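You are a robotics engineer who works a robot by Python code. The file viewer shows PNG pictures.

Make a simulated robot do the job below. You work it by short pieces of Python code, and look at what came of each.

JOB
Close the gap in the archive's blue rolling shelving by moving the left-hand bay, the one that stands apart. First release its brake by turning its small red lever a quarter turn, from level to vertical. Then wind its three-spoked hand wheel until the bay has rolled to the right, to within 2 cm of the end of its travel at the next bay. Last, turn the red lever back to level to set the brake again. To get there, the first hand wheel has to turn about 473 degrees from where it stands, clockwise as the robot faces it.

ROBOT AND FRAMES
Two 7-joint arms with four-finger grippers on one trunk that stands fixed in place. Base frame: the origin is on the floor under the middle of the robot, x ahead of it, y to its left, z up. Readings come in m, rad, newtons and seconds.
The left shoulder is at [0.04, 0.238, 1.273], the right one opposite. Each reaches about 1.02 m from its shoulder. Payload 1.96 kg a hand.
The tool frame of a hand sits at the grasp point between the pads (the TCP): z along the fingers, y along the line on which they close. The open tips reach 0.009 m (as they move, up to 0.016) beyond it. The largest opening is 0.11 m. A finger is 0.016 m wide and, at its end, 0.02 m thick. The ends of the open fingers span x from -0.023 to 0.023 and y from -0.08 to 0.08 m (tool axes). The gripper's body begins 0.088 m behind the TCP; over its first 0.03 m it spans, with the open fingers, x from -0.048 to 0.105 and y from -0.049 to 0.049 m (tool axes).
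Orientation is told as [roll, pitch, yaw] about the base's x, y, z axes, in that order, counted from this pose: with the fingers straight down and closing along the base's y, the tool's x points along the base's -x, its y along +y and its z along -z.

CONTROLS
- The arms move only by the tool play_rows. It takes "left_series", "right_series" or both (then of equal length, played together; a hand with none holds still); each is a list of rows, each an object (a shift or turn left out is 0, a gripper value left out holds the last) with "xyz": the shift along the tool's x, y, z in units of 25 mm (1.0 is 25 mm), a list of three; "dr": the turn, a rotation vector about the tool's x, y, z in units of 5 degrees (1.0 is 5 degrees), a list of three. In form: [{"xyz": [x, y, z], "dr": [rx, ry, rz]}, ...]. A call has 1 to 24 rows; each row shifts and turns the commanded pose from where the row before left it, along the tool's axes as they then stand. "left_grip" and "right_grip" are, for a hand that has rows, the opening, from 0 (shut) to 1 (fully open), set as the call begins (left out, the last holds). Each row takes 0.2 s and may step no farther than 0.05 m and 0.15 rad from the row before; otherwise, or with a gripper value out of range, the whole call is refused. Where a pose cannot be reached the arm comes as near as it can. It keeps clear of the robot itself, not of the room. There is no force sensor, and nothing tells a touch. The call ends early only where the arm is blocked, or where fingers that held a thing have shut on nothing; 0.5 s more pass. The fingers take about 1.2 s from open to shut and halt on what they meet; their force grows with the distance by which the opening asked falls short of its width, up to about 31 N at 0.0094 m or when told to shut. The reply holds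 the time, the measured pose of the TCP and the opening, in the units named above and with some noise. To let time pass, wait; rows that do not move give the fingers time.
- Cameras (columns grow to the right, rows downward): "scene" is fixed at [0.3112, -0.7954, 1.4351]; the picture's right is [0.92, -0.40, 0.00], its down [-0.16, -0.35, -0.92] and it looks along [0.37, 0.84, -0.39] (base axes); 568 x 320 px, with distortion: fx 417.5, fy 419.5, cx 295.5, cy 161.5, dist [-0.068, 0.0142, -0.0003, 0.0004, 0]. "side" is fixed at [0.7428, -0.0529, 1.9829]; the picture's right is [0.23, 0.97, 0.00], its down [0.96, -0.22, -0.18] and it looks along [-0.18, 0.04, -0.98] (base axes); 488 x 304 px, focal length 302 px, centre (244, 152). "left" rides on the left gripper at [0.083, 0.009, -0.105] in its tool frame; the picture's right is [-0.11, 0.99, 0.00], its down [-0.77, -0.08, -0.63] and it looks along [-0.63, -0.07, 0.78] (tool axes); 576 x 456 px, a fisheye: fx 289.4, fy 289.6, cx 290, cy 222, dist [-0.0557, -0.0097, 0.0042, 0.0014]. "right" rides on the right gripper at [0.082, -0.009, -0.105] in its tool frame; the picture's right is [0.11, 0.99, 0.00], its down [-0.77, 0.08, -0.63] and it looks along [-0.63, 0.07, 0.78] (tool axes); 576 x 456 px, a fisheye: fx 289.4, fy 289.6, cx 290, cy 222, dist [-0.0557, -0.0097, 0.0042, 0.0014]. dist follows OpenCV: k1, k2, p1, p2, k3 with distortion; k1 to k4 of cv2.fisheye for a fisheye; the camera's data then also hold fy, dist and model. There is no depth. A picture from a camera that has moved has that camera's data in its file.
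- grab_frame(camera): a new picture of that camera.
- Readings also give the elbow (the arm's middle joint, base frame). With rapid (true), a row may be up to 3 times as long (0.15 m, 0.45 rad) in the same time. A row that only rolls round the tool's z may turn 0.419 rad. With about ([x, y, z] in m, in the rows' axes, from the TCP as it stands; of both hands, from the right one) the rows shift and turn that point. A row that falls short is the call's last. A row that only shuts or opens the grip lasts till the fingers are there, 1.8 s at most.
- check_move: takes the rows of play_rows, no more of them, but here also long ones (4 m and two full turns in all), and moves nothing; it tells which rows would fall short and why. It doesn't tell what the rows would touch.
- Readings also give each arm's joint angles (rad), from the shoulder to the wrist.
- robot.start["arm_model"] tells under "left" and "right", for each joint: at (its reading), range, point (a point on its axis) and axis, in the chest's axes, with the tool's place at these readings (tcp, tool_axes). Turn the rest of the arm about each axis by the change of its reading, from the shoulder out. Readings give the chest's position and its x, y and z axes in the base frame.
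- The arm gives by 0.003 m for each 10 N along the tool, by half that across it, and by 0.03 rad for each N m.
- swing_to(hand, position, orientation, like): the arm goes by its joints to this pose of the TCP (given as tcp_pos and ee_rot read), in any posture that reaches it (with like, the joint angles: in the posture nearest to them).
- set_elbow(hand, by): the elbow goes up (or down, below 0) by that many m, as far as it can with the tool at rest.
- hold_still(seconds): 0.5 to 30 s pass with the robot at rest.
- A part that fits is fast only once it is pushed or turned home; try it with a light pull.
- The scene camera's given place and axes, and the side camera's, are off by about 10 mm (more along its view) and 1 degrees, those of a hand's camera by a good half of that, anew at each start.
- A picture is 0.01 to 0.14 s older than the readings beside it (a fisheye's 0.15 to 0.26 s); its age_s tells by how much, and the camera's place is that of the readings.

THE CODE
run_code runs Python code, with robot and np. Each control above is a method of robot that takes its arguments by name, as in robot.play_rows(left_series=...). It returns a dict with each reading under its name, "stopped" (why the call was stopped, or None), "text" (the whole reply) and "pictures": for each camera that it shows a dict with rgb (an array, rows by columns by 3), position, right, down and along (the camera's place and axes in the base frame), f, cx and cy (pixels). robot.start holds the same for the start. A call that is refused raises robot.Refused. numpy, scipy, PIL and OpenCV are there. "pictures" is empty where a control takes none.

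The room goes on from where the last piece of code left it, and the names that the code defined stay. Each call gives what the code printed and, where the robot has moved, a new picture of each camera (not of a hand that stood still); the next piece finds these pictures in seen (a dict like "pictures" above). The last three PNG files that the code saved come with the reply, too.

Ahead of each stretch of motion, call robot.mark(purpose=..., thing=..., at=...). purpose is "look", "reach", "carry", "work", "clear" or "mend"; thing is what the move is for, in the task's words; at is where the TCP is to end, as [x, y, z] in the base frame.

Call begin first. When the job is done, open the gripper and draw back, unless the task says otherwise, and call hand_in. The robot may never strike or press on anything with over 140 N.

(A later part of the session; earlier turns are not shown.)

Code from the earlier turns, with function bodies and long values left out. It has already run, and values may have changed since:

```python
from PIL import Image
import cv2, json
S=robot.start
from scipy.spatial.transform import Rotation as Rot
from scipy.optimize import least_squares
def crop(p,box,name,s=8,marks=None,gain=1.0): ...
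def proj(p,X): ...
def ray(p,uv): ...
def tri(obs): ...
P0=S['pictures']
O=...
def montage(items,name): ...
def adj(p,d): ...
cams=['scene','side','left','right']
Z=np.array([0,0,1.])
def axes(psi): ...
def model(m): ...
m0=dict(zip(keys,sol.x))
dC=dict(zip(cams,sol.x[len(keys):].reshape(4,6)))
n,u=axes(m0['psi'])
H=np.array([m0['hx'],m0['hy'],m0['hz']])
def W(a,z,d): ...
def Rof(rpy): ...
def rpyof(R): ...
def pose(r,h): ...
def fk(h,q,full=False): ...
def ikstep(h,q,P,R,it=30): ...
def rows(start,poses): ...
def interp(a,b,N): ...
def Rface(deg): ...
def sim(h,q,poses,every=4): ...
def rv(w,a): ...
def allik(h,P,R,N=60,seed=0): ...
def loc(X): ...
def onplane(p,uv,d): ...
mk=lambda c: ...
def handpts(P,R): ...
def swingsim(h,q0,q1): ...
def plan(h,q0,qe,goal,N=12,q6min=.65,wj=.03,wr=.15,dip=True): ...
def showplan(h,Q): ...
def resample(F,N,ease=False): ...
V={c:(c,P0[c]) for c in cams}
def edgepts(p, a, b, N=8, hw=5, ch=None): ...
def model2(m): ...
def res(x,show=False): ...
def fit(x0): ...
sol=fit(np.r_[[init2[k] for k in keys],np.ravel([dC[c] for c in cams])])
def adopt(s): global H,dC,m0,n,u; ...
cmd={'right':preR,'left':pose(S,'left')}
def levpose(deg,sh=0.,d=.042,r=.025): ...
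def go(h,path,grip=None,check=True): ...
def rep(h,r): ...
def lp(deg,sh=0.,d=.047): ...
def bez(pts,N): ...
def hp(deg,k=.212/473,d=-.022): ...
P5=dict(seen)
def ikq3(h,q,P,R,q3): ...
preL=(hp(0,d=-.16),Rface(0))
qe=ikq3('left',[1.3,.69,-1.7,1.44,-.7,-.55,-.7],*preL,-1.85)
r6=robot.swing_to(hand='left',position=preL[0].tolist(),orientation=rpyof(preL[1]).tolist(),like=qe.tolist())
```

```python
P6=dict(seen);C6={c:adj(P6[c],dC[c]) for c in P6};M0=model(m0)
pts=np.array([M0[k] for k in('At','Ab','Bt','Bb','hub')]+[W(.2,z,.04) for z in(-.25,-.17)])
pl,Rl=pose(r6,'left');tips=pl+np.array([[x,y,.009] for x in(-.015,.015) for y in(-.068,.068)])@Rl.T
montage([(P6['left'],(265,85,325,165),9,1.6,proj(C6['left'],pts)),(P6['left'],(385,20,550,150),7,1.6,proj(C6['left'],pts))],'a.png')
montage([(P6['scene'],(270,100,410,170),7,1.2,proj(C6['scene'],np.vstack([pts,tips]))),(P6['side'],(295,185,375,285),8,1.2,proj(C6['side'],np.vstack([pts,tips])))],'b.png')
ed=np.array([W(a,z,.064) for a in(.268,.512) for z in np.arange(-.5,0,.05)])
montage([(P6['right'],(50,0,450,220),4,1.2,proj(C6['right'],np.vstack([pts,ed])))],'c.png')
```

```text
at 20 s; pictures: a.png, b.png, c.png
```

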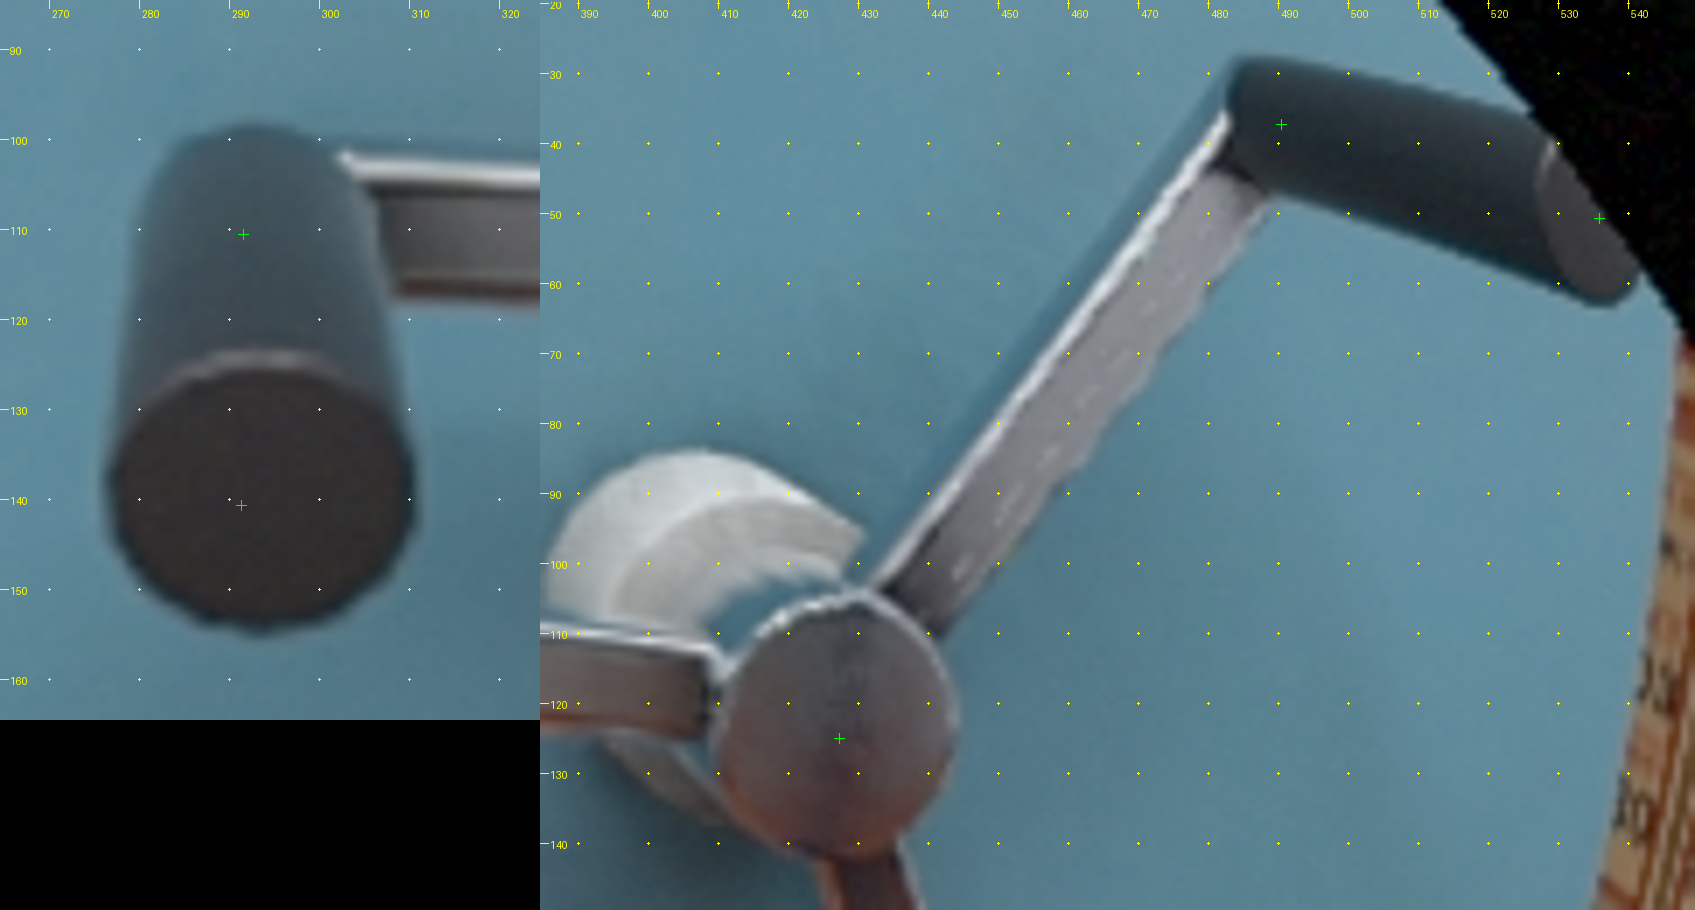

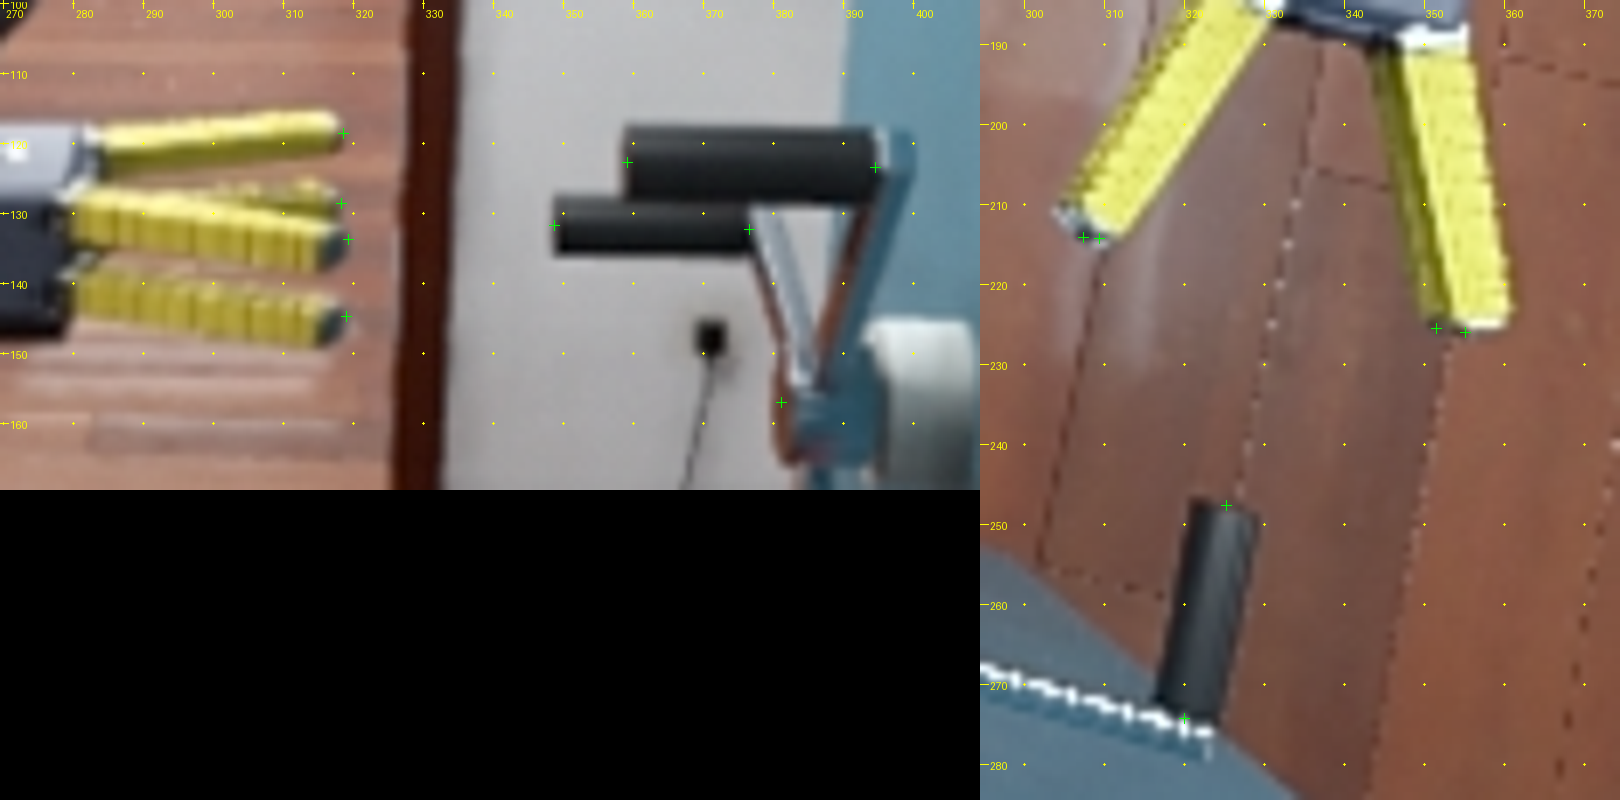

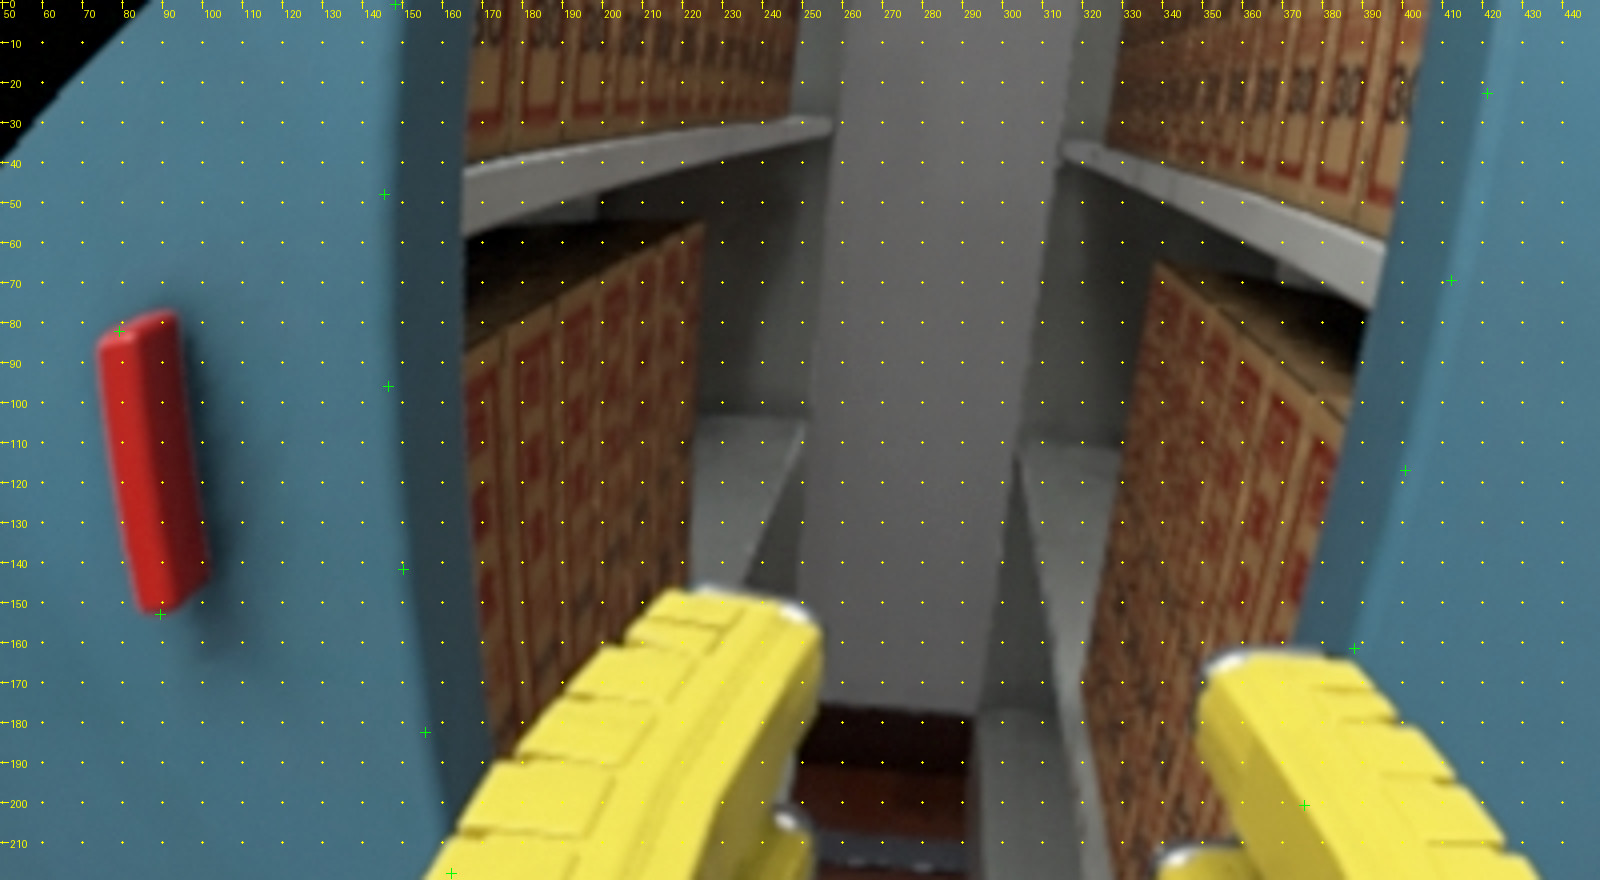

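```python
V['l6']=('left',P6['left']);V['r6']=('right',P6['right'])
O['Bt']['l6']=(293.6,139.6);O['Bb']['l6']=(292.8,111.2);O['hub']['l6']=(426.8,123.4);O['At']['l6']=(534.6,50.3);O['Ab']['l6']=(489,37.3)
sol=fit(sol.x);adopt(sol)
aB=np.degrees(m0['a'])+240;print(aB)
g=(hp(0),Rface(0))
robot.mark(purpose='reach',thing='hand wheel',at=g[0].tolist())
r7=go('left',resample([cmd['left'],g],7,True),.4)
```

```text
At right [-0.0494 -0.8357]
Bt l6 [-0.9251  0.0506]
Ct r1 [-1.0999 -0.9466]
Ab l6 [ 0.9606 -0.1173]
Bb side [-0.3283  1.0262]
Bb l6 [-0.2233 -1.2605]
Cb r1 [1.836  0.4374]
hub l6 [0.4672 0.8037]
c1 side [-0.8131  0.1756]
c2 side [-1.1585 -0.3807]
f4 right [ 1.1264 -0.0097]
f5 right [ 0.8204 -0.3792]
hub2 right [-0.1143  1.157 ]
lvA r1 [0.605  1.6293]
lvB r1 [-0.8133 -0.2934]
r1 1 [ 0.2  0.2  0.3 -0.2]
r1 1 [-0.3 -0.6 -0.3 -0.3]
r1 1 [0.1 0.2 0.7]
left 1 [-0.  -0.   0.2  0.4]
left -1 [-0.  -0.1 -0.1 -0.1 -0.1 -0.1]
side 1 [-0.   0.1  0.4]
side -1 [-0.1 -0.1  0.6]
scene -1 [-0.2 -0.  -0.1 -0. ]
scene -1 [-0.1 -0.1  0.2  0. ]
scene 1 [-0.1  0.1  0.2  0.2  0.4  0.4]
right -1 [ 0.3 -1.8  0.1  0. ]
{'psi': (-0.4652, 0.0016), 'hx': (0.9026, 0.0013), 'hy': (-0.0051, 0.0008), 'hz': (1.0491, 0.0012), 'R': (0.1398, 0.0004), 'a': (0.6436, 0.0025), 'dt': (-0.0695, 0.0009), 'db': (0.0067, 0.0011), 'lu': (0.1697, 0.0006), 'lz': (-0.2405, 0.0009), 'ld': (0.0479, 0.0011), 'pd': (0.0636, 0.0012), 'w': (0.2683, 0.0009), 'pz': (0.0215, 0.0042), 'D': (0.7806, 0.0014), 'rb': (0.245, 0.0014), 'zb': (0.052, 0.0062), 'ab': (0.0362, 0.0046), 'a2': (-0.0037, 0.007), 'l2u': (0.2005, 0.0024), 'l2z': (-0.2106, 0.0028), 'l2lo': (-0.2445, 0.0023), 'll': (0.0796, 0.0012), 'lt': (0.008, 0.001), 'tz': (0.0137, 0.0011)}
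[[-0.     -0.0016  0.0212  0.0024  0.0137 -0.0007]
 [ 0.001   0.0026 -0.0088  0.0055 -0.0089 -0.01  ]
 [-0.0002  0.      0.0001 -0.0044 -0.0014 -0.0059]
 [-0.0057  0.0062 -0.0047 -0.0033  0.0049  0.0002]]
276.8727328054088
left t 22.1 stopped None loc [-0.1391  0.0176 -0.0211] err [-0.0001  0.0009  0.0009] rot [-0.0022  0.0028 -0.0004] grip 0.0453 q [1.323, 0.396, -1.67, 0.939, -1.234, -0.356, -0.215]
   left joints allow a turn about the tool's z of: [3.142, -6.283]
at 22 s; pictures: scene, left, side
```

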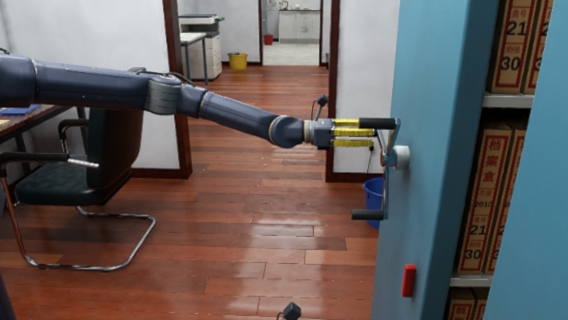

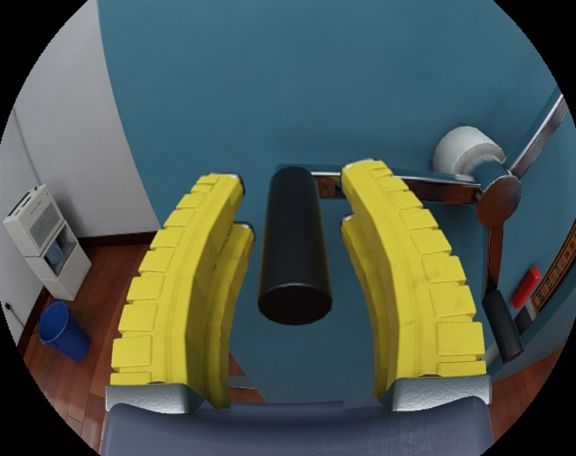

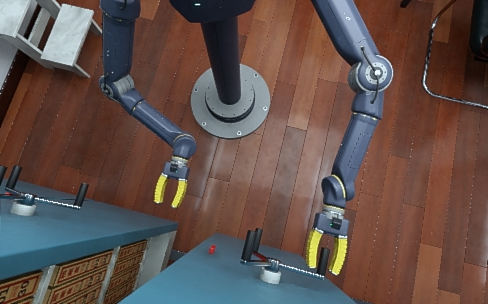

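```python
r8=go('left',[cmd['left']],0)
def frames(cs=cams): return {c:robot.grab_frame(camera=c)['pictures'][c] for c in cs}
P8=frames()
def handleview(P,r,name):
    p,R=pose(r,'left');C=adj(P['left'],dC['left'])
    pts=p+np.array([[.012*np.cos(a),.012*np.sin(a),z] for a in np.arange(0,6.2,np.pi/4) for z in(-.0485,.028)])@R.T
    montage([(P['left'],(200,140,400,340),4,1.5,proj(C,pts))],name)
handleview(P8,r8,'a.png')
```

```text
left t 23.2 stopped None loc [-0.1378  0.018  -0.0217] err [0.0012 0.0013 0.0003] rot [-0.0034  0.0048  0.0001] grip 0.0099 q [1.323, 0.396, -1.67, 0.939, -1.237, -0.358, -0.213]
   left joints allow a turn about the tool's z of: [3.142, -6.283]
at 23 s; pictures: scene, left, side, a.png
```

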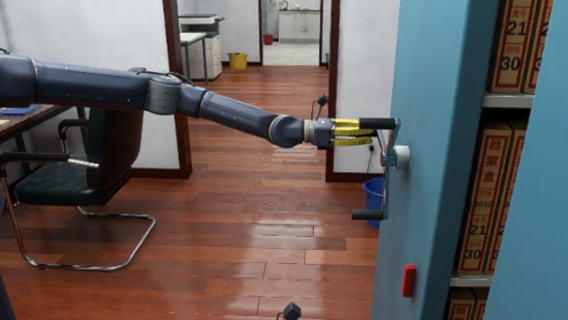

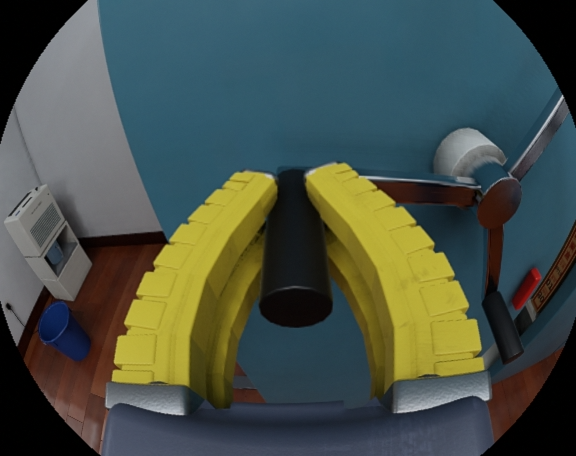

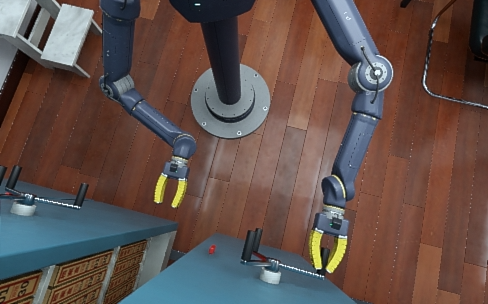

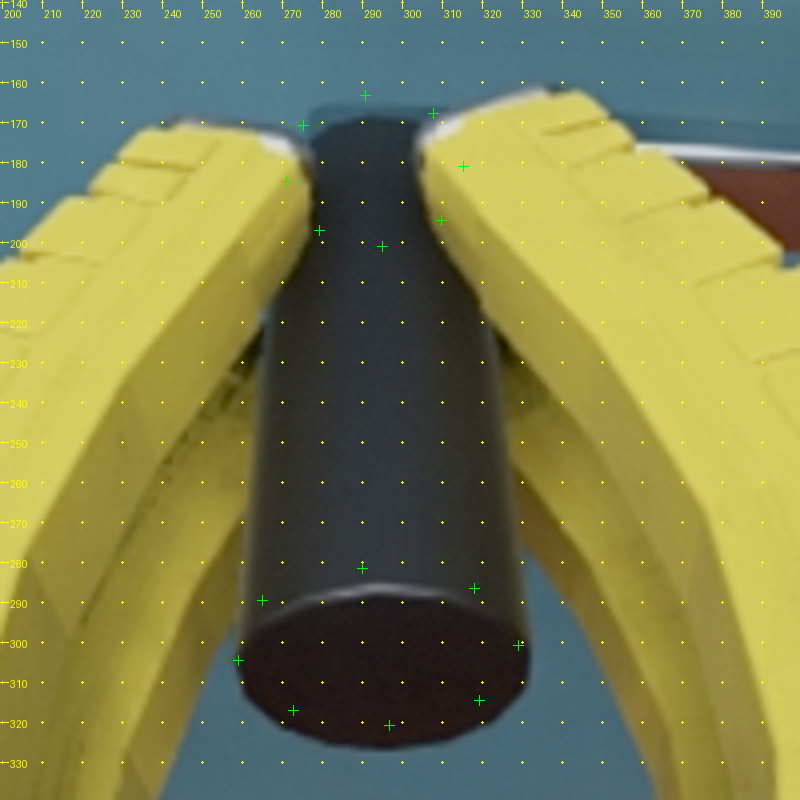

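```python
def angs(a,b,step=10):
    N=int(np.ceil(abs(b-a)/step))+2;w=np.ones(N);w[0]=w[-1]=.33;w[1]=w[-2]=.67
    return a+(b-a)*np.cumsum(w)/w.sum()
def redmask(p):
    a=p['rgb'].astype(int);return (a[...,0]>1.9*a[...,1]+10)&(a[...,0]>1.7*a[...,2]+10)&(a[...,0]>70)
def levmeas(P,sh):
    out={}
    for c in P:
        C=adj(P[c],dC[c]);uv=proj(C,W(.2+sh,-.21,.048))[0]
        k,lab,st,ce=cv2.connectedComponentsWithStats(redmask(P[c]).astype(np.uint8))
        cand=[i for i in range(1,k) if st[i,4]>15 and np.linalg.norm(ce[i]-uv)<25]
        if cand:i=max(cand,key=lambda i:st[i,4]);out[c]=(np.round(onplane(C,ce[i],.048)[:2],4),int(st[i,4]))
    return out
def edgemeas(P,sh):
    out={}
    for c,s,z0,z1,ch in[('side',-1,-.95,-.4,None),('right',1,-.13,-.2,2)]:
        C=adj(P[c],dC[c]);a,b=proj(C,np.array([W(sh+s*.2683,z,.0636) for z in(z0,z1)]))
        out[c]=np.round([onplane(C,q,.0636)[0]-s*.2683 for q in edgepts(P[c],a,b,4,6,ch)],4)
    return out
print(levmeas(P8,0),edgemeas(P8,0))
K=.212/473
path=[(hp(a,K),Rface(0)) for a in angs(0,83,9)]
robot.mark(purpose='work',thing='hand wheel',at=path[-1][0].tolist())
r9=go('left',path);P9=frames()
print(K*83,levmeas(P9,K*83),edgemeas(P9,K*83));handleview(P9,r9,'a.png')
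```

```text
{'scene': (array([ 0.1855, -0.2164]), 189), 'side': (array([ 0.1998, -0.1999]), 33), 'left': (array([ 0.209 , -0.2125]), 409), 'right': (array([ 0.1961, -0.2097]), 1130)} {'side': array([-0.0012, -0.0171, -0.0204, -0.0004]), 'right': array([0.0008, 0.0006, 0.0006, 0.0006])}
left t 26.1 stopped None loc [ 0.031   0.1414 -0.0227] err [-0.0059  0.0014 -0.0007] rot [0.0056 0.001  0.0138] grip 0.0099 q [1.644, 0.311, -1.932, 1.386, -0.112, -0.761, -0.845]
   left joints allow a turn about the tool's z of: [2.793, -4.712]
0.03720084566596194 {'scene': (array([ 0.2202, -0.2151]), 187), 'side': (array([ 0.2359, -0.201 ]), 36), 'right': (array([ 0.2302, -0.2097]), 1188)} {'side': array([0.0425, 0.0326, 0.0357, 0.0361]), 'right': array([0.035 , 0.0351, 0.0347, 0.0351])}
at 26 s; pictures: scene, right, left, side, a.png
```

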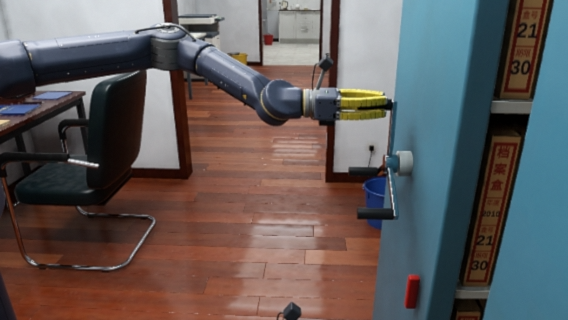

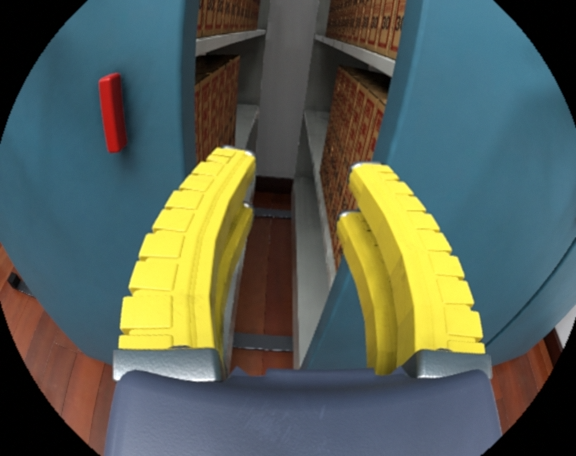

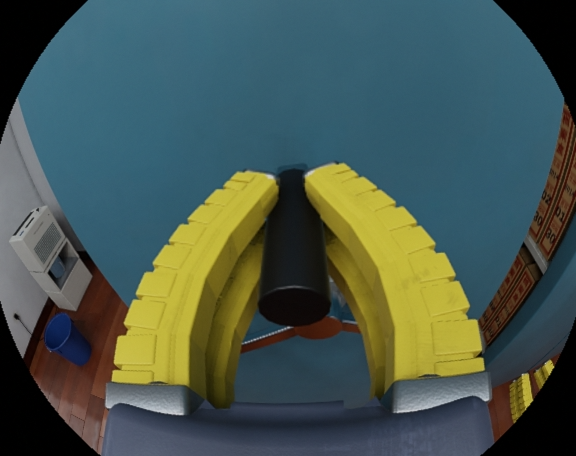

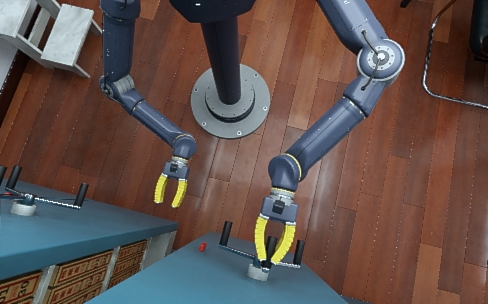

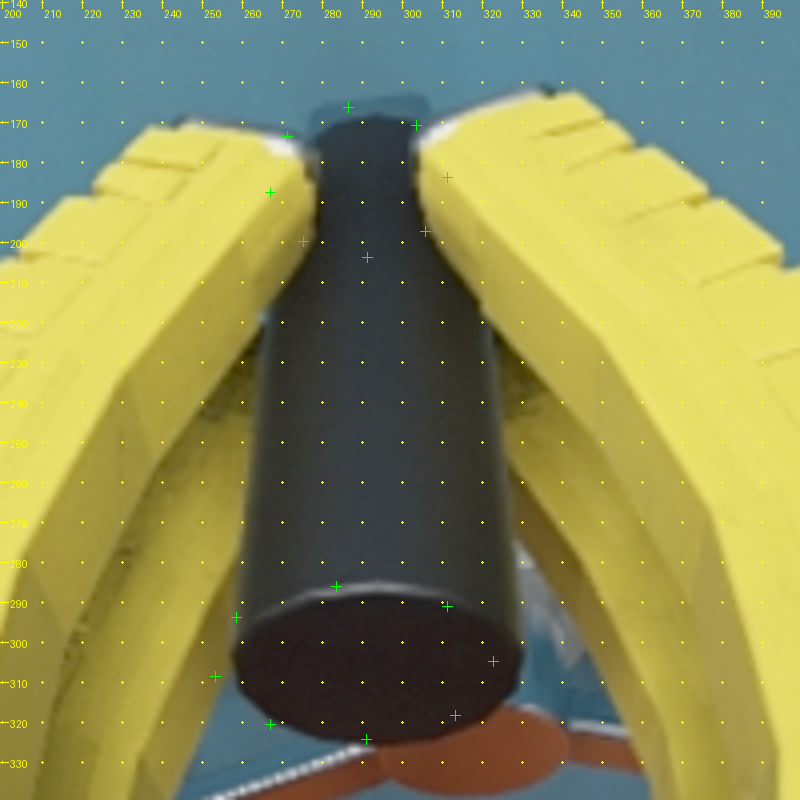

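```python
for i in range(3):
    r=robot.grab_frame(camera='right');rep('left',r)
P9=frames();print(levmeas(P9,.035),edgemeas(P9,.035))
def wheelview(P,sh,deg,name):
    pts=np.array([W(sh+.14*np.sin(a),.14*np.cos(a),d) for a in np.radians(aB+deg+np.array([0,120,240])) for d in(-.0695,.0067)]+[W(sh,0,0)])
    it=[]
    for c in('scene','side'):
        uv=proj(adj(P[c],dC[c]),pts);lo=np.floor(uv.min(0)-15).astype(int);hi=np.ceil(uv.max(0)+15).astype(int)
        it.append((P[c],(int(lo[0]),int(lo[1]),int(hi[0]),int(hi[1])),6,1.3,uv))
    montage(it,name)
wheelview(P9,.0345,82,'a.png')
```

```text
Traceback (most recent call last):
  File "code27", line 3, in <module>
    r=robot.grab_frame(camera='right');rep('left',r)
                                       ~~~^^^^^^^^^^
  File "code17", line 10, in rep
    p,R=pose(r,h)
        ~~~~^^^^^
  File "code7", line 8, in pose
    def pose(r,h): return np.array(r[h+'_tcp_pos']),Rof(r[h+'_ee_rot'])
                                   ~^^^^^^^^^^^^^^
KeyError: 'left_tcp_pos'
at 26 s; pictures: none, as the robot has not moved
```

```python
def camB(p): return np.stack([p['right'],p['down'],p['along']],1)
mount={}
for h in('left','right'):
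    p,R=pose(S,h);mount[h]=(R.T@(P0[h]['position']-p),R.T@camB(P0[h]))
def campose(p,h):
    R=camB(p)@mount[h][1].T;return p['position']-R@mount[h][0],R
def now(h,N=3):
    for i in range(N):
        p,R=campose(frames([h])[h],h);print(h,loc(p),'err',loc(p)-loc(cmd[h][0]),Rot.from_matrix(cmd[h][1].T@R).as_rotvec())
now('left');now('right')
P9=frames();print(levmeas(P9,.035),edgemeas(P9,.035))
def wheelview(P,sh,deg,name):
    pts=np.array([W(sh+.14*np.sin(a),.14*np.cos(a),d) for a in np.radians(aB+deg+np.array([0,120,240])) for d in(-.0695,.0067)]+[W(sh,0,0)])
    it=[]
    for c in('scene','side'):
        uv=proj(adj(P[c],dC[c]),pts);lo=np.floor(uv.min(0)-15).astype(int);hi=np.ceil(uv.max(0)+15).astype(int)
        it.append((P[c],(int(lo[0]),int(lo[1]),int(hi[0]),int(hi[1])),6,1.3,uv))
    montage(it,name)
wheelview(P9,.0345,82,'a.png')
```

```text
left [ 0.0323  0.1403 -0.0227] err [-0.0046  0.0003 -0.0007] [0.007  0.0009 0.0125]
left [ 0.0323  0.1403 -0.0227] err [-0.0046  0.0003 -0.0007] [0.007  0.0009 0.0125]
left [ 0.0323  0.1403 -0.0227] err [-0.0046  0.0003 -0.0007] [0.007  0.0009 0.0125]
right [ 0.4081 -0.2138 -0.0771] err [-0.0036 -0.     -0.0014] [-0.0005 -0.0067 -0.001 ]
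right [ 0.4081 -0.2138 -0.0771] err [-0.0036 -0.     -0.0014] [-0.0005 -0.0067 -0.001 ]
right [ 0.4081 -0.2138 -0.0771] err [-0.0036 -0.     -0.0014] [-0.0005 -0.0067 -0.001 ]
{'scene': (array([ 0.2199, -0.2149]), 186), 'side': (array([ 0.2359, -0.201 ]), 36), 'right': (array([ 0.2301, -0.2098]), 1183)} {'side': array([0.0373, 0.0333, 0.0363, 0.0359]), 'right': array([0.0349, 0.0355, 0.0345, 0.0351])}
at 26 s; pictures: a.png
```

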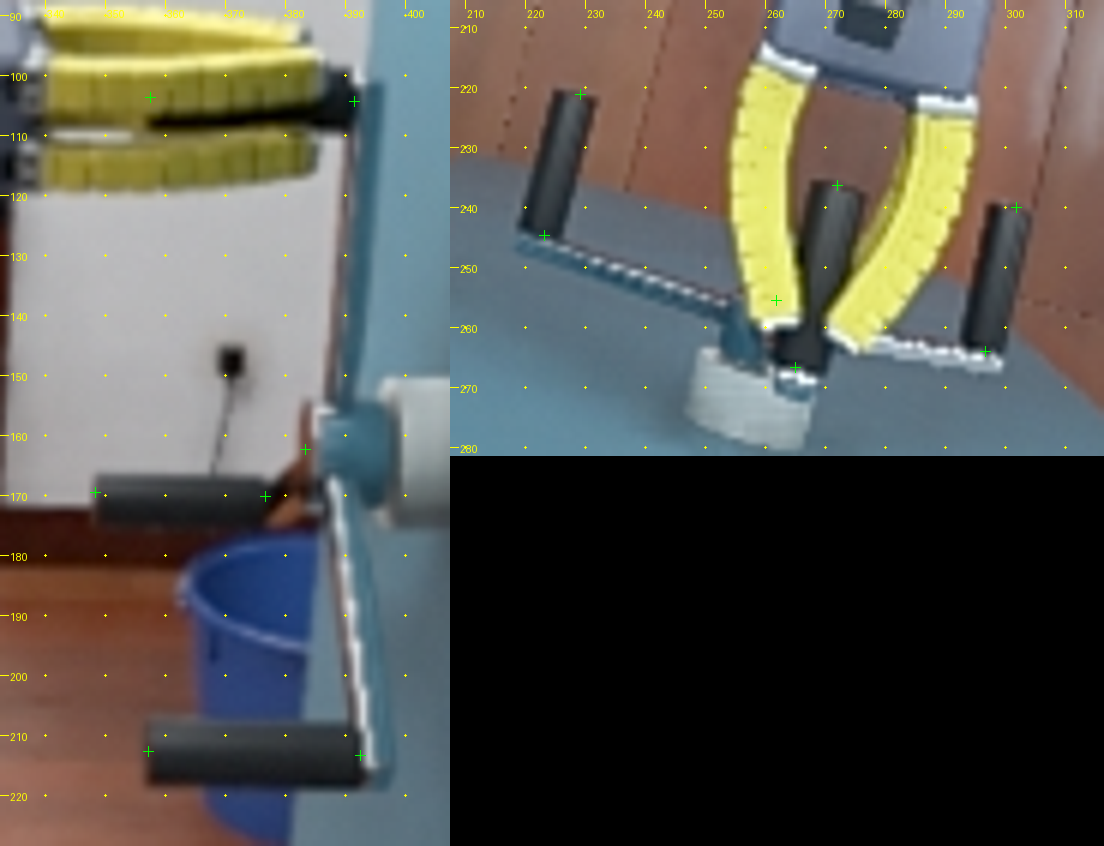

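```python
def withpose(p,ref): q=dict(ref);q['rgb']=p['rgb'];return q
def gapmeas(p,sh,hw=6):
    C=adj(withpose(p,P6['right']),dC['right']);o=[]
    for uu in(sh+.27,.5123):
        a,b=proj(C,np.array([W(uu,z,.0636) for z in(-.12,-.19)]))
        o.append(np.round([onplane(C,q,.0636)[0] for q in edgepts(p,a,b,5,hw,2)],4))
    return o
for P,sh in((P5,0),(P6,0),(P8,0),(P9,.035)):
    p,R=campose(P['right'],'right');print(loc(p),Rot.from_matrix(cmd['right'][1].T@R).as_rotvec(),gapmeas(P['right'],sh),levmeas({'right':withpose(P['right'],P6['right'])},sh))
```

```text
[ 0.4069 -0.2134 -0.0764] [ 0.0001 -0.0054  0.0013] [array([0.2728, 0.2728, 0.2729, 0.2721, 0.2728]), array([0.5138, 0.5139, 0.5138, 0.5136, 0.5137])] {'right': (array([ 0.2   , -0.2093]), 1116)}
[ 0.4082 -0.2138 -0.0771] [-0.0003 -0.0068 -0.0007] [array([0.2693, 0.269 , 0.2687, 0.2687, 0.2685]), array([0.5103, 0.5103, 0.5101, 0.5102, 0.5105])] {'right': (array([ 0.1953, -0.2095]), 1043)}
[ 0.4083 -0.2137 -0.0772] [-0.0003 -0.0066 -0.0005] [array([0.2692, 0.2688, 0.2686, 0.269 , 0.2685]), array([0.5098, 0.51  , 0.5097, 0.5102, 0.5101])] {'right': (array([ 0.1961, -0.2099]), 1130)}
[ 0.4081 -0.2138 -0.0771] [-0.0005 -0.0067 -0.001 ] [array([0.3037, 0.3035, 0.3037, 0.3029, 0.3037]), array([0.5091, 0.509 , 0.509 , 0.5089, 0.5092])] {'right': (array([ 0.2302, -0.2097]), 1183)}
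at 26 s; pictures: none, as the robot has not moved
```

```python
K=.00043
path=[(hp(a,K),Rface(0)) for a in angs(83,263,10)]
robot.mark(purpose='work',thing='hand wheel',at=path[-1][0].tolist())
r10=go('left',path);P10=frames();now('left',1)
print(K*263,levmeas(P10,K*263),edgemeas(P10,K*263),gapmeas(P10['right'],K*263));handleview(P10,r10,'a.png');wheelview(P10,K*262,262,'b.png')
```

```text
left t 30.8 stopped None loc [ 0.1163 -0.1399 -0.0214] err [0.0029 0.0001 0.0006] rot [-0.0044 -0.0011  0.0026] grip 0.0086 q [1.215, 0.042, -2.046, 0.958, -0.541, -0.915, -0.417]
   left joints allow a turn about the tool's z of: [2.967, -6.283]
left [ 0.1176 -0.1401 -0.0249] err [ 0.0042 -0.0001 -0.0029] [-0.0023  0.0002  0.0044]
0.11309 {'scene': (array([ 0.3058, -0.1961]), 131), 'side': (array([ 0.3173, -0.205 ]), 41), 'left': (array([ 0.3237, -0.2094]), 1351), 'right': (array([ 0.3166, -0.2098]), 1740)} {'side': array([0.0786, 0.1171, 0.117 , 0.1181]), 'right': array([0.1172, 0.1169, 0.1171, 0.1167])} [array([0.3859, 0.386 , 0.3857, 0.3865, 0.3857]), array([0.5115, 0.5116, 0.5114, 0.5114, 0.5115])]
at 31 s; pictures: scene, right, left, side, a.png, b.png
```

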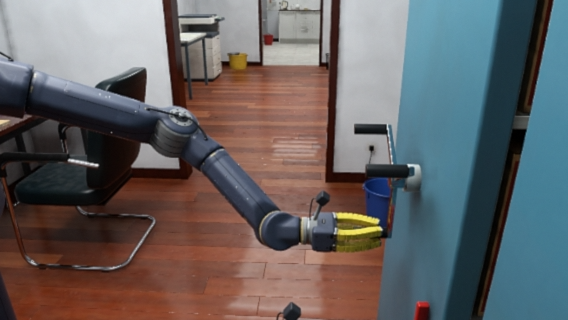

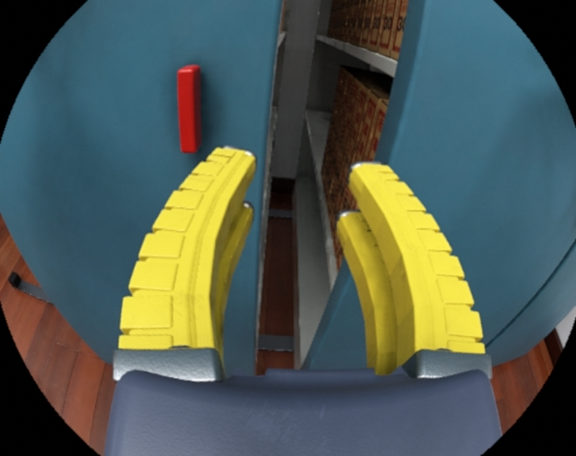

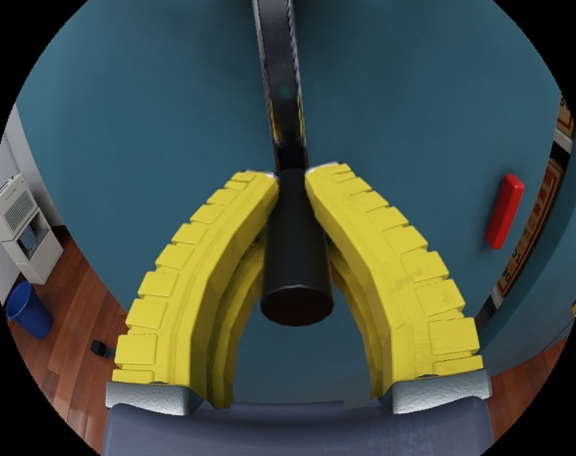

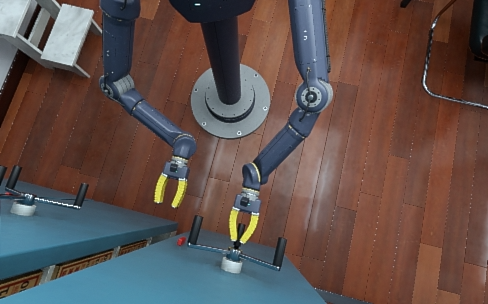

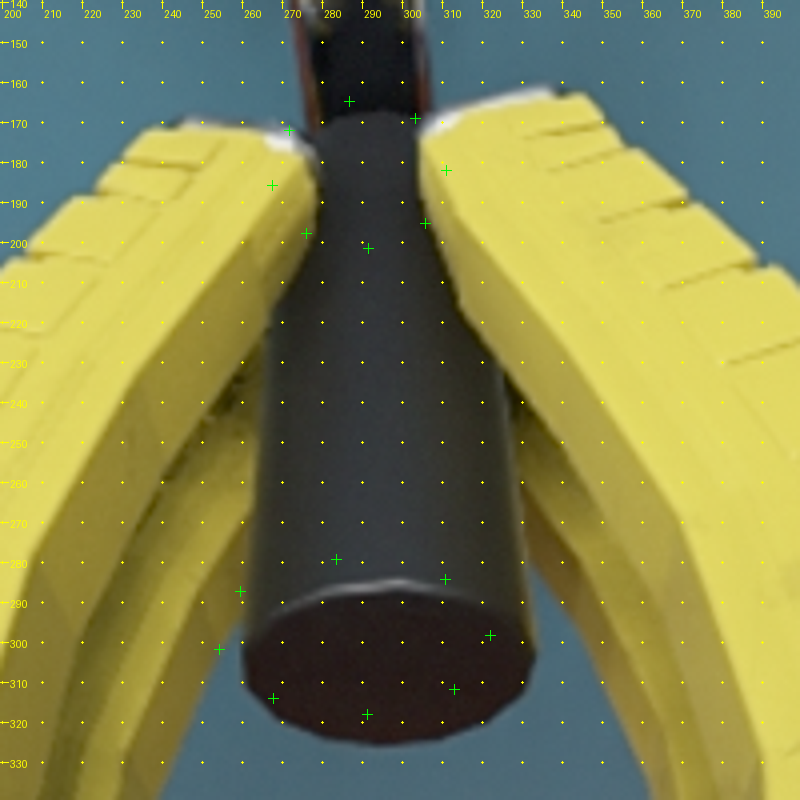

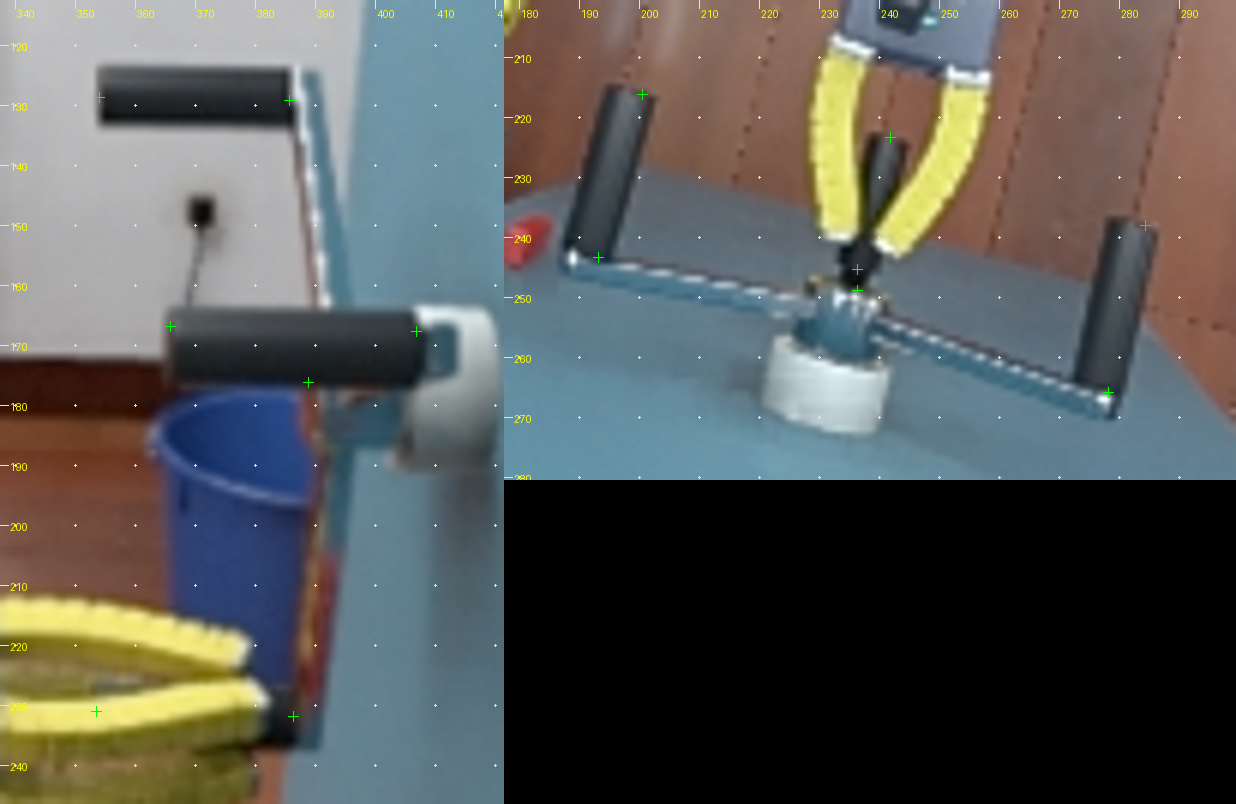

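```python
K=.000445
path=[(hp(a,K),Rface(0)) for a in angs(263,473,10)]
robot.mark(purpose='work',thing='hand wheel',at=path[-1][0].tolist())
r11=go('left',path);P11=frames();now('left',1)
print(K*473,levmeas(P11,K*473),edgemeas(P11,K*473),gapmeas(P11['right'],K*473));wheelview(P11,K*472,472,'b.png')
```

```text
left t 35.8 stopped None loc [ 0.274   0.1247 -0.0218] err [-0.0062  0.0033  0.0002] rot [0.0136 0.0038 0.0101] grip 0.0101 q [1.667, -0.087, -1.988, 1.398, 0.25, -1.208, -0.775]
   left joints allow a turn about the tool's z of: [2.793, -3.316]
left [ 0.2754  0.1245 -0.0244] err [-0.0048  0.0031 -0.0024] [0.0135 0.0047 0.0088]
0.21048499999999998 {'side': (array([ 0.4081, -0.2028]), 54), 'right': (array([ 0.4091, -0.21  ]), 1722)} {'side': array([0.2101, 0.2097, 0.2091, 0.2093]), 'right': array([0.2105, 0.2101, 0.2105, 0.2103])} [array([0.4785, 0.4785, 0.4782, 0.4786, 0.4784]), array([0.511 , 0.511 , 0.511 , 0.5108, 0.5109])]
at 36 s; pictures: scene, right, left, side, b.png
```

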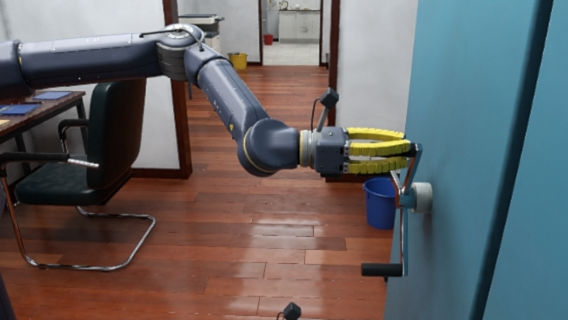

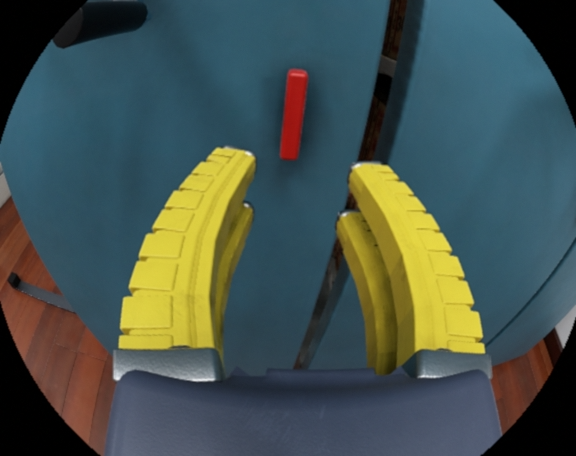

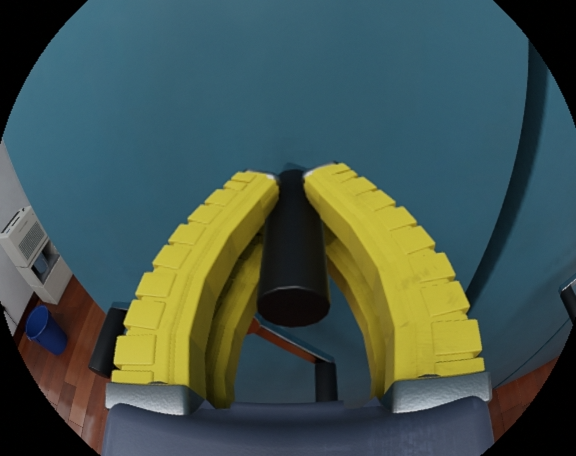

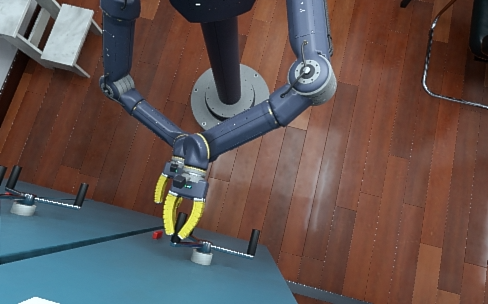

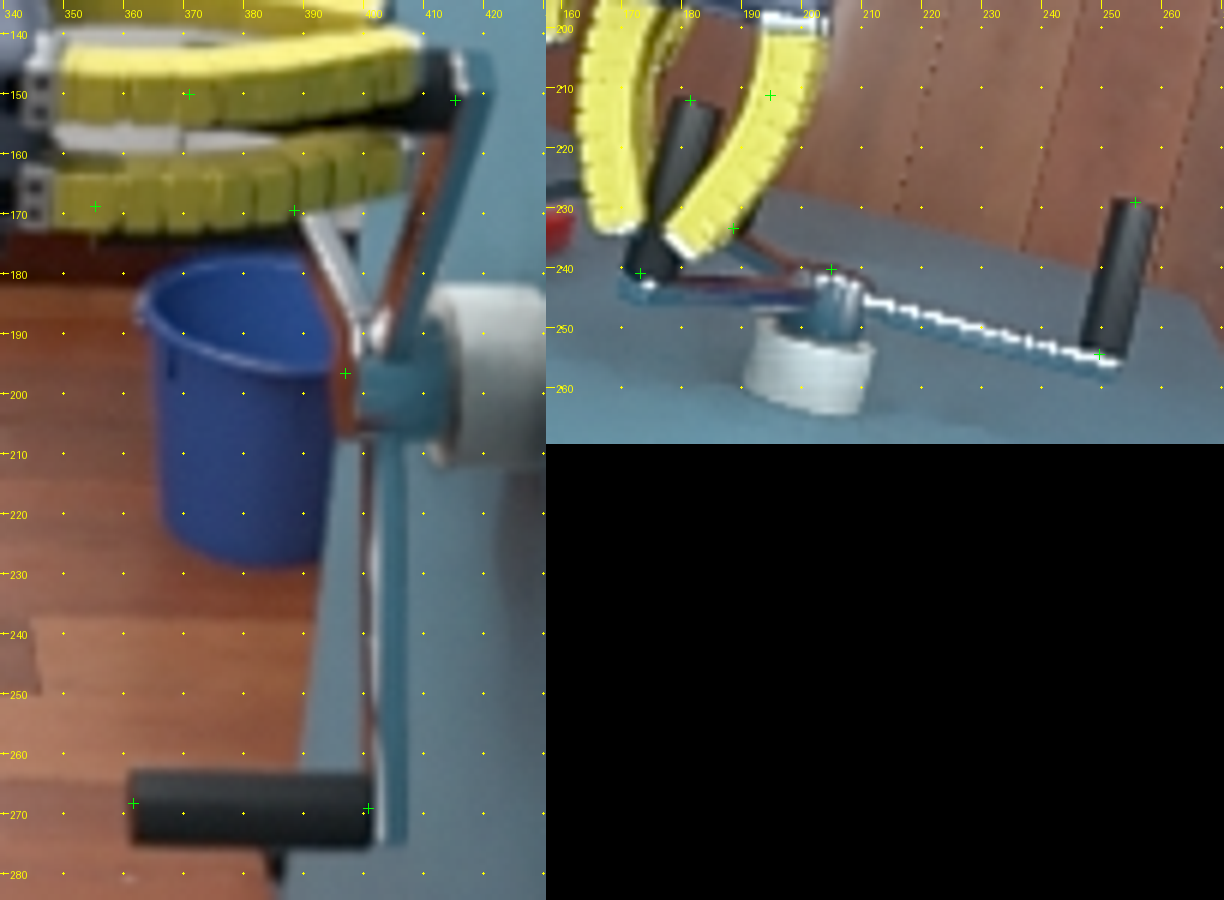

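```python
from scipy.ndimage import map_coordinates as mc
def rect(p,c,u0,u1,z0,z1,s=.0005):
    C=adj(p,dC[c]);U,ZZ=np.meshgrid(np.arange(u0,u1,s),np.arange(z1,z0,-.001))
    X=H+U[...,None]*u+ZZ[...,None]*Z+n*.0636;uv=proj(C,X.reshape(-1,3)).reshape(U.shape+(2,)).astype(np.float32)
    return cv2.remap(p['rgb'],uv[...,0],uv[...,1],cv2.INTER_CUBIC)
ims=[rect(P11['right'],'right',.42,.58,-.4,-.1),rect(P11['right'],'right',.99,1.15,-.7,-.4),rect(P0['right'],'right',.99,1.15,-.15,.15),rect(P0['left'],'left',.99,1.15,-.6,-.3)]
for a in ims:
    g_=a[...,2].astype(float).mean(0);th=(np.median(g_)+g_.min())/2;i=np.where(g_<th)[0];print((i.max()-i.min())*.0005,i.min()*.0005,i.max()*.0005)
Image.fromarray(np.hstack([a[:299] for a in ims])).save('a.png')
```

```text
0.031 0.059000000000000004 0.09
0.0245 0.063 0.08750000000000001
0.024 0.0605 0.0845
0.0275 0.059500000000000004 0.08700000000000001
at 36 s; pictures: a.png
```

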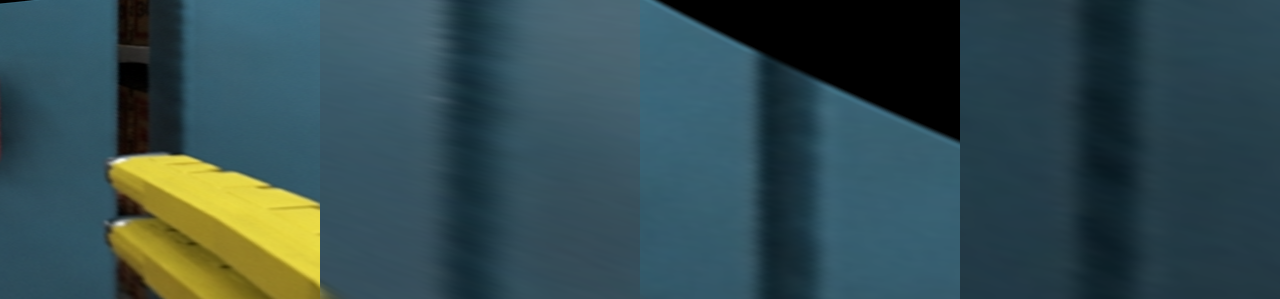

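```python
pl,_=campose(P11['left'],'left');a=loc(pl)
end=W(a[0]-.05,a[1]+.01,-.19)
path=[(W(a[0]+.002,a[1]-.001,-.022),Rface(0))]*4+[(p,Rface(0)) for p in bez([W(a[0]+.001,a[1],-.022),W(a[0],a[1],-.10),W(a[0],a[1],-.15),end],7)]
robot.mark(purpose='clear',thing='hand wheel',at=end.tolist())
r12=go('left',path,.5)
P12=frames();print(levmeas(P12,.21),edgemeas(P12,.21),gapmeas(P12['right'],.21));now('right',1)
sh=.2095
g=(W(sh+.2+.001,-.2145,.043),Rface(0))
if abs(levmeas(P12,.21)['right'][0][0]-.4093)<.003:
    robot.mark(purpose='reach',thing='red brake lever',at=g[0].tolist())
    r13=go('right',resample([cmd['right'],g],7,True),.3);now('right',1)
    P13=frames();montage([(P13['side'],(130,185,200,255),9,1.2)],'a.png')
```

```text
left t 38.5 stopped None loc [ 0.2257  0.1334 -0.1896] err [ 0.0004 -0.0011  0.0004] rot [-0.0014  0.0022  0.0053] grip 0.0563 q [1.656, 0.213, -1.925, 2.046, 0.344, -1.648, -0.735]
   left joints allow a turn about the tool's z of: [3.142, -3.84]
{'side': (array([ 0.4083, -0.2026]), 53), 'right': (array([ 0.4086, -0.2087]), 1733)} {'side': array([0.21  , 0.2096, 0.2093, 0.2091]), 'right': array([0.2099, 0.2095, 0.2098, 0.2098])} [array([0.4783, 0.4783, 0.4779, 0.4782, 0.4782]), array([0.5105, 0.5105, 0.5105, 0.5106, 0.5104])]
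right [ 0.408  -0.2135 -0.0765] err [-0.0036  0.0002 -0.0007] [-0.0012 -0.005  -0.0007]
right t 40.4 stopped None loc [ 0.4103 -0.2162  0.0404] err [-0.0002 -0.0017 -0.0026] rot [-0.0014 -0.0037 -0.0007] grip 0.0345 q [0.496, 0.492, -0.81, 1.264, -0.698, -1.145, -1.005]
   right joints allow a turn about the tool's z of: [4.538, -2.967]
right [ 0.4069 -0.214   0.0406] err [-0.0036  0.0005 -0.0024] [-0.0009 -0.0061 -0.0026]
at 40 s; pictures: scene, right, left, side, a.png
```

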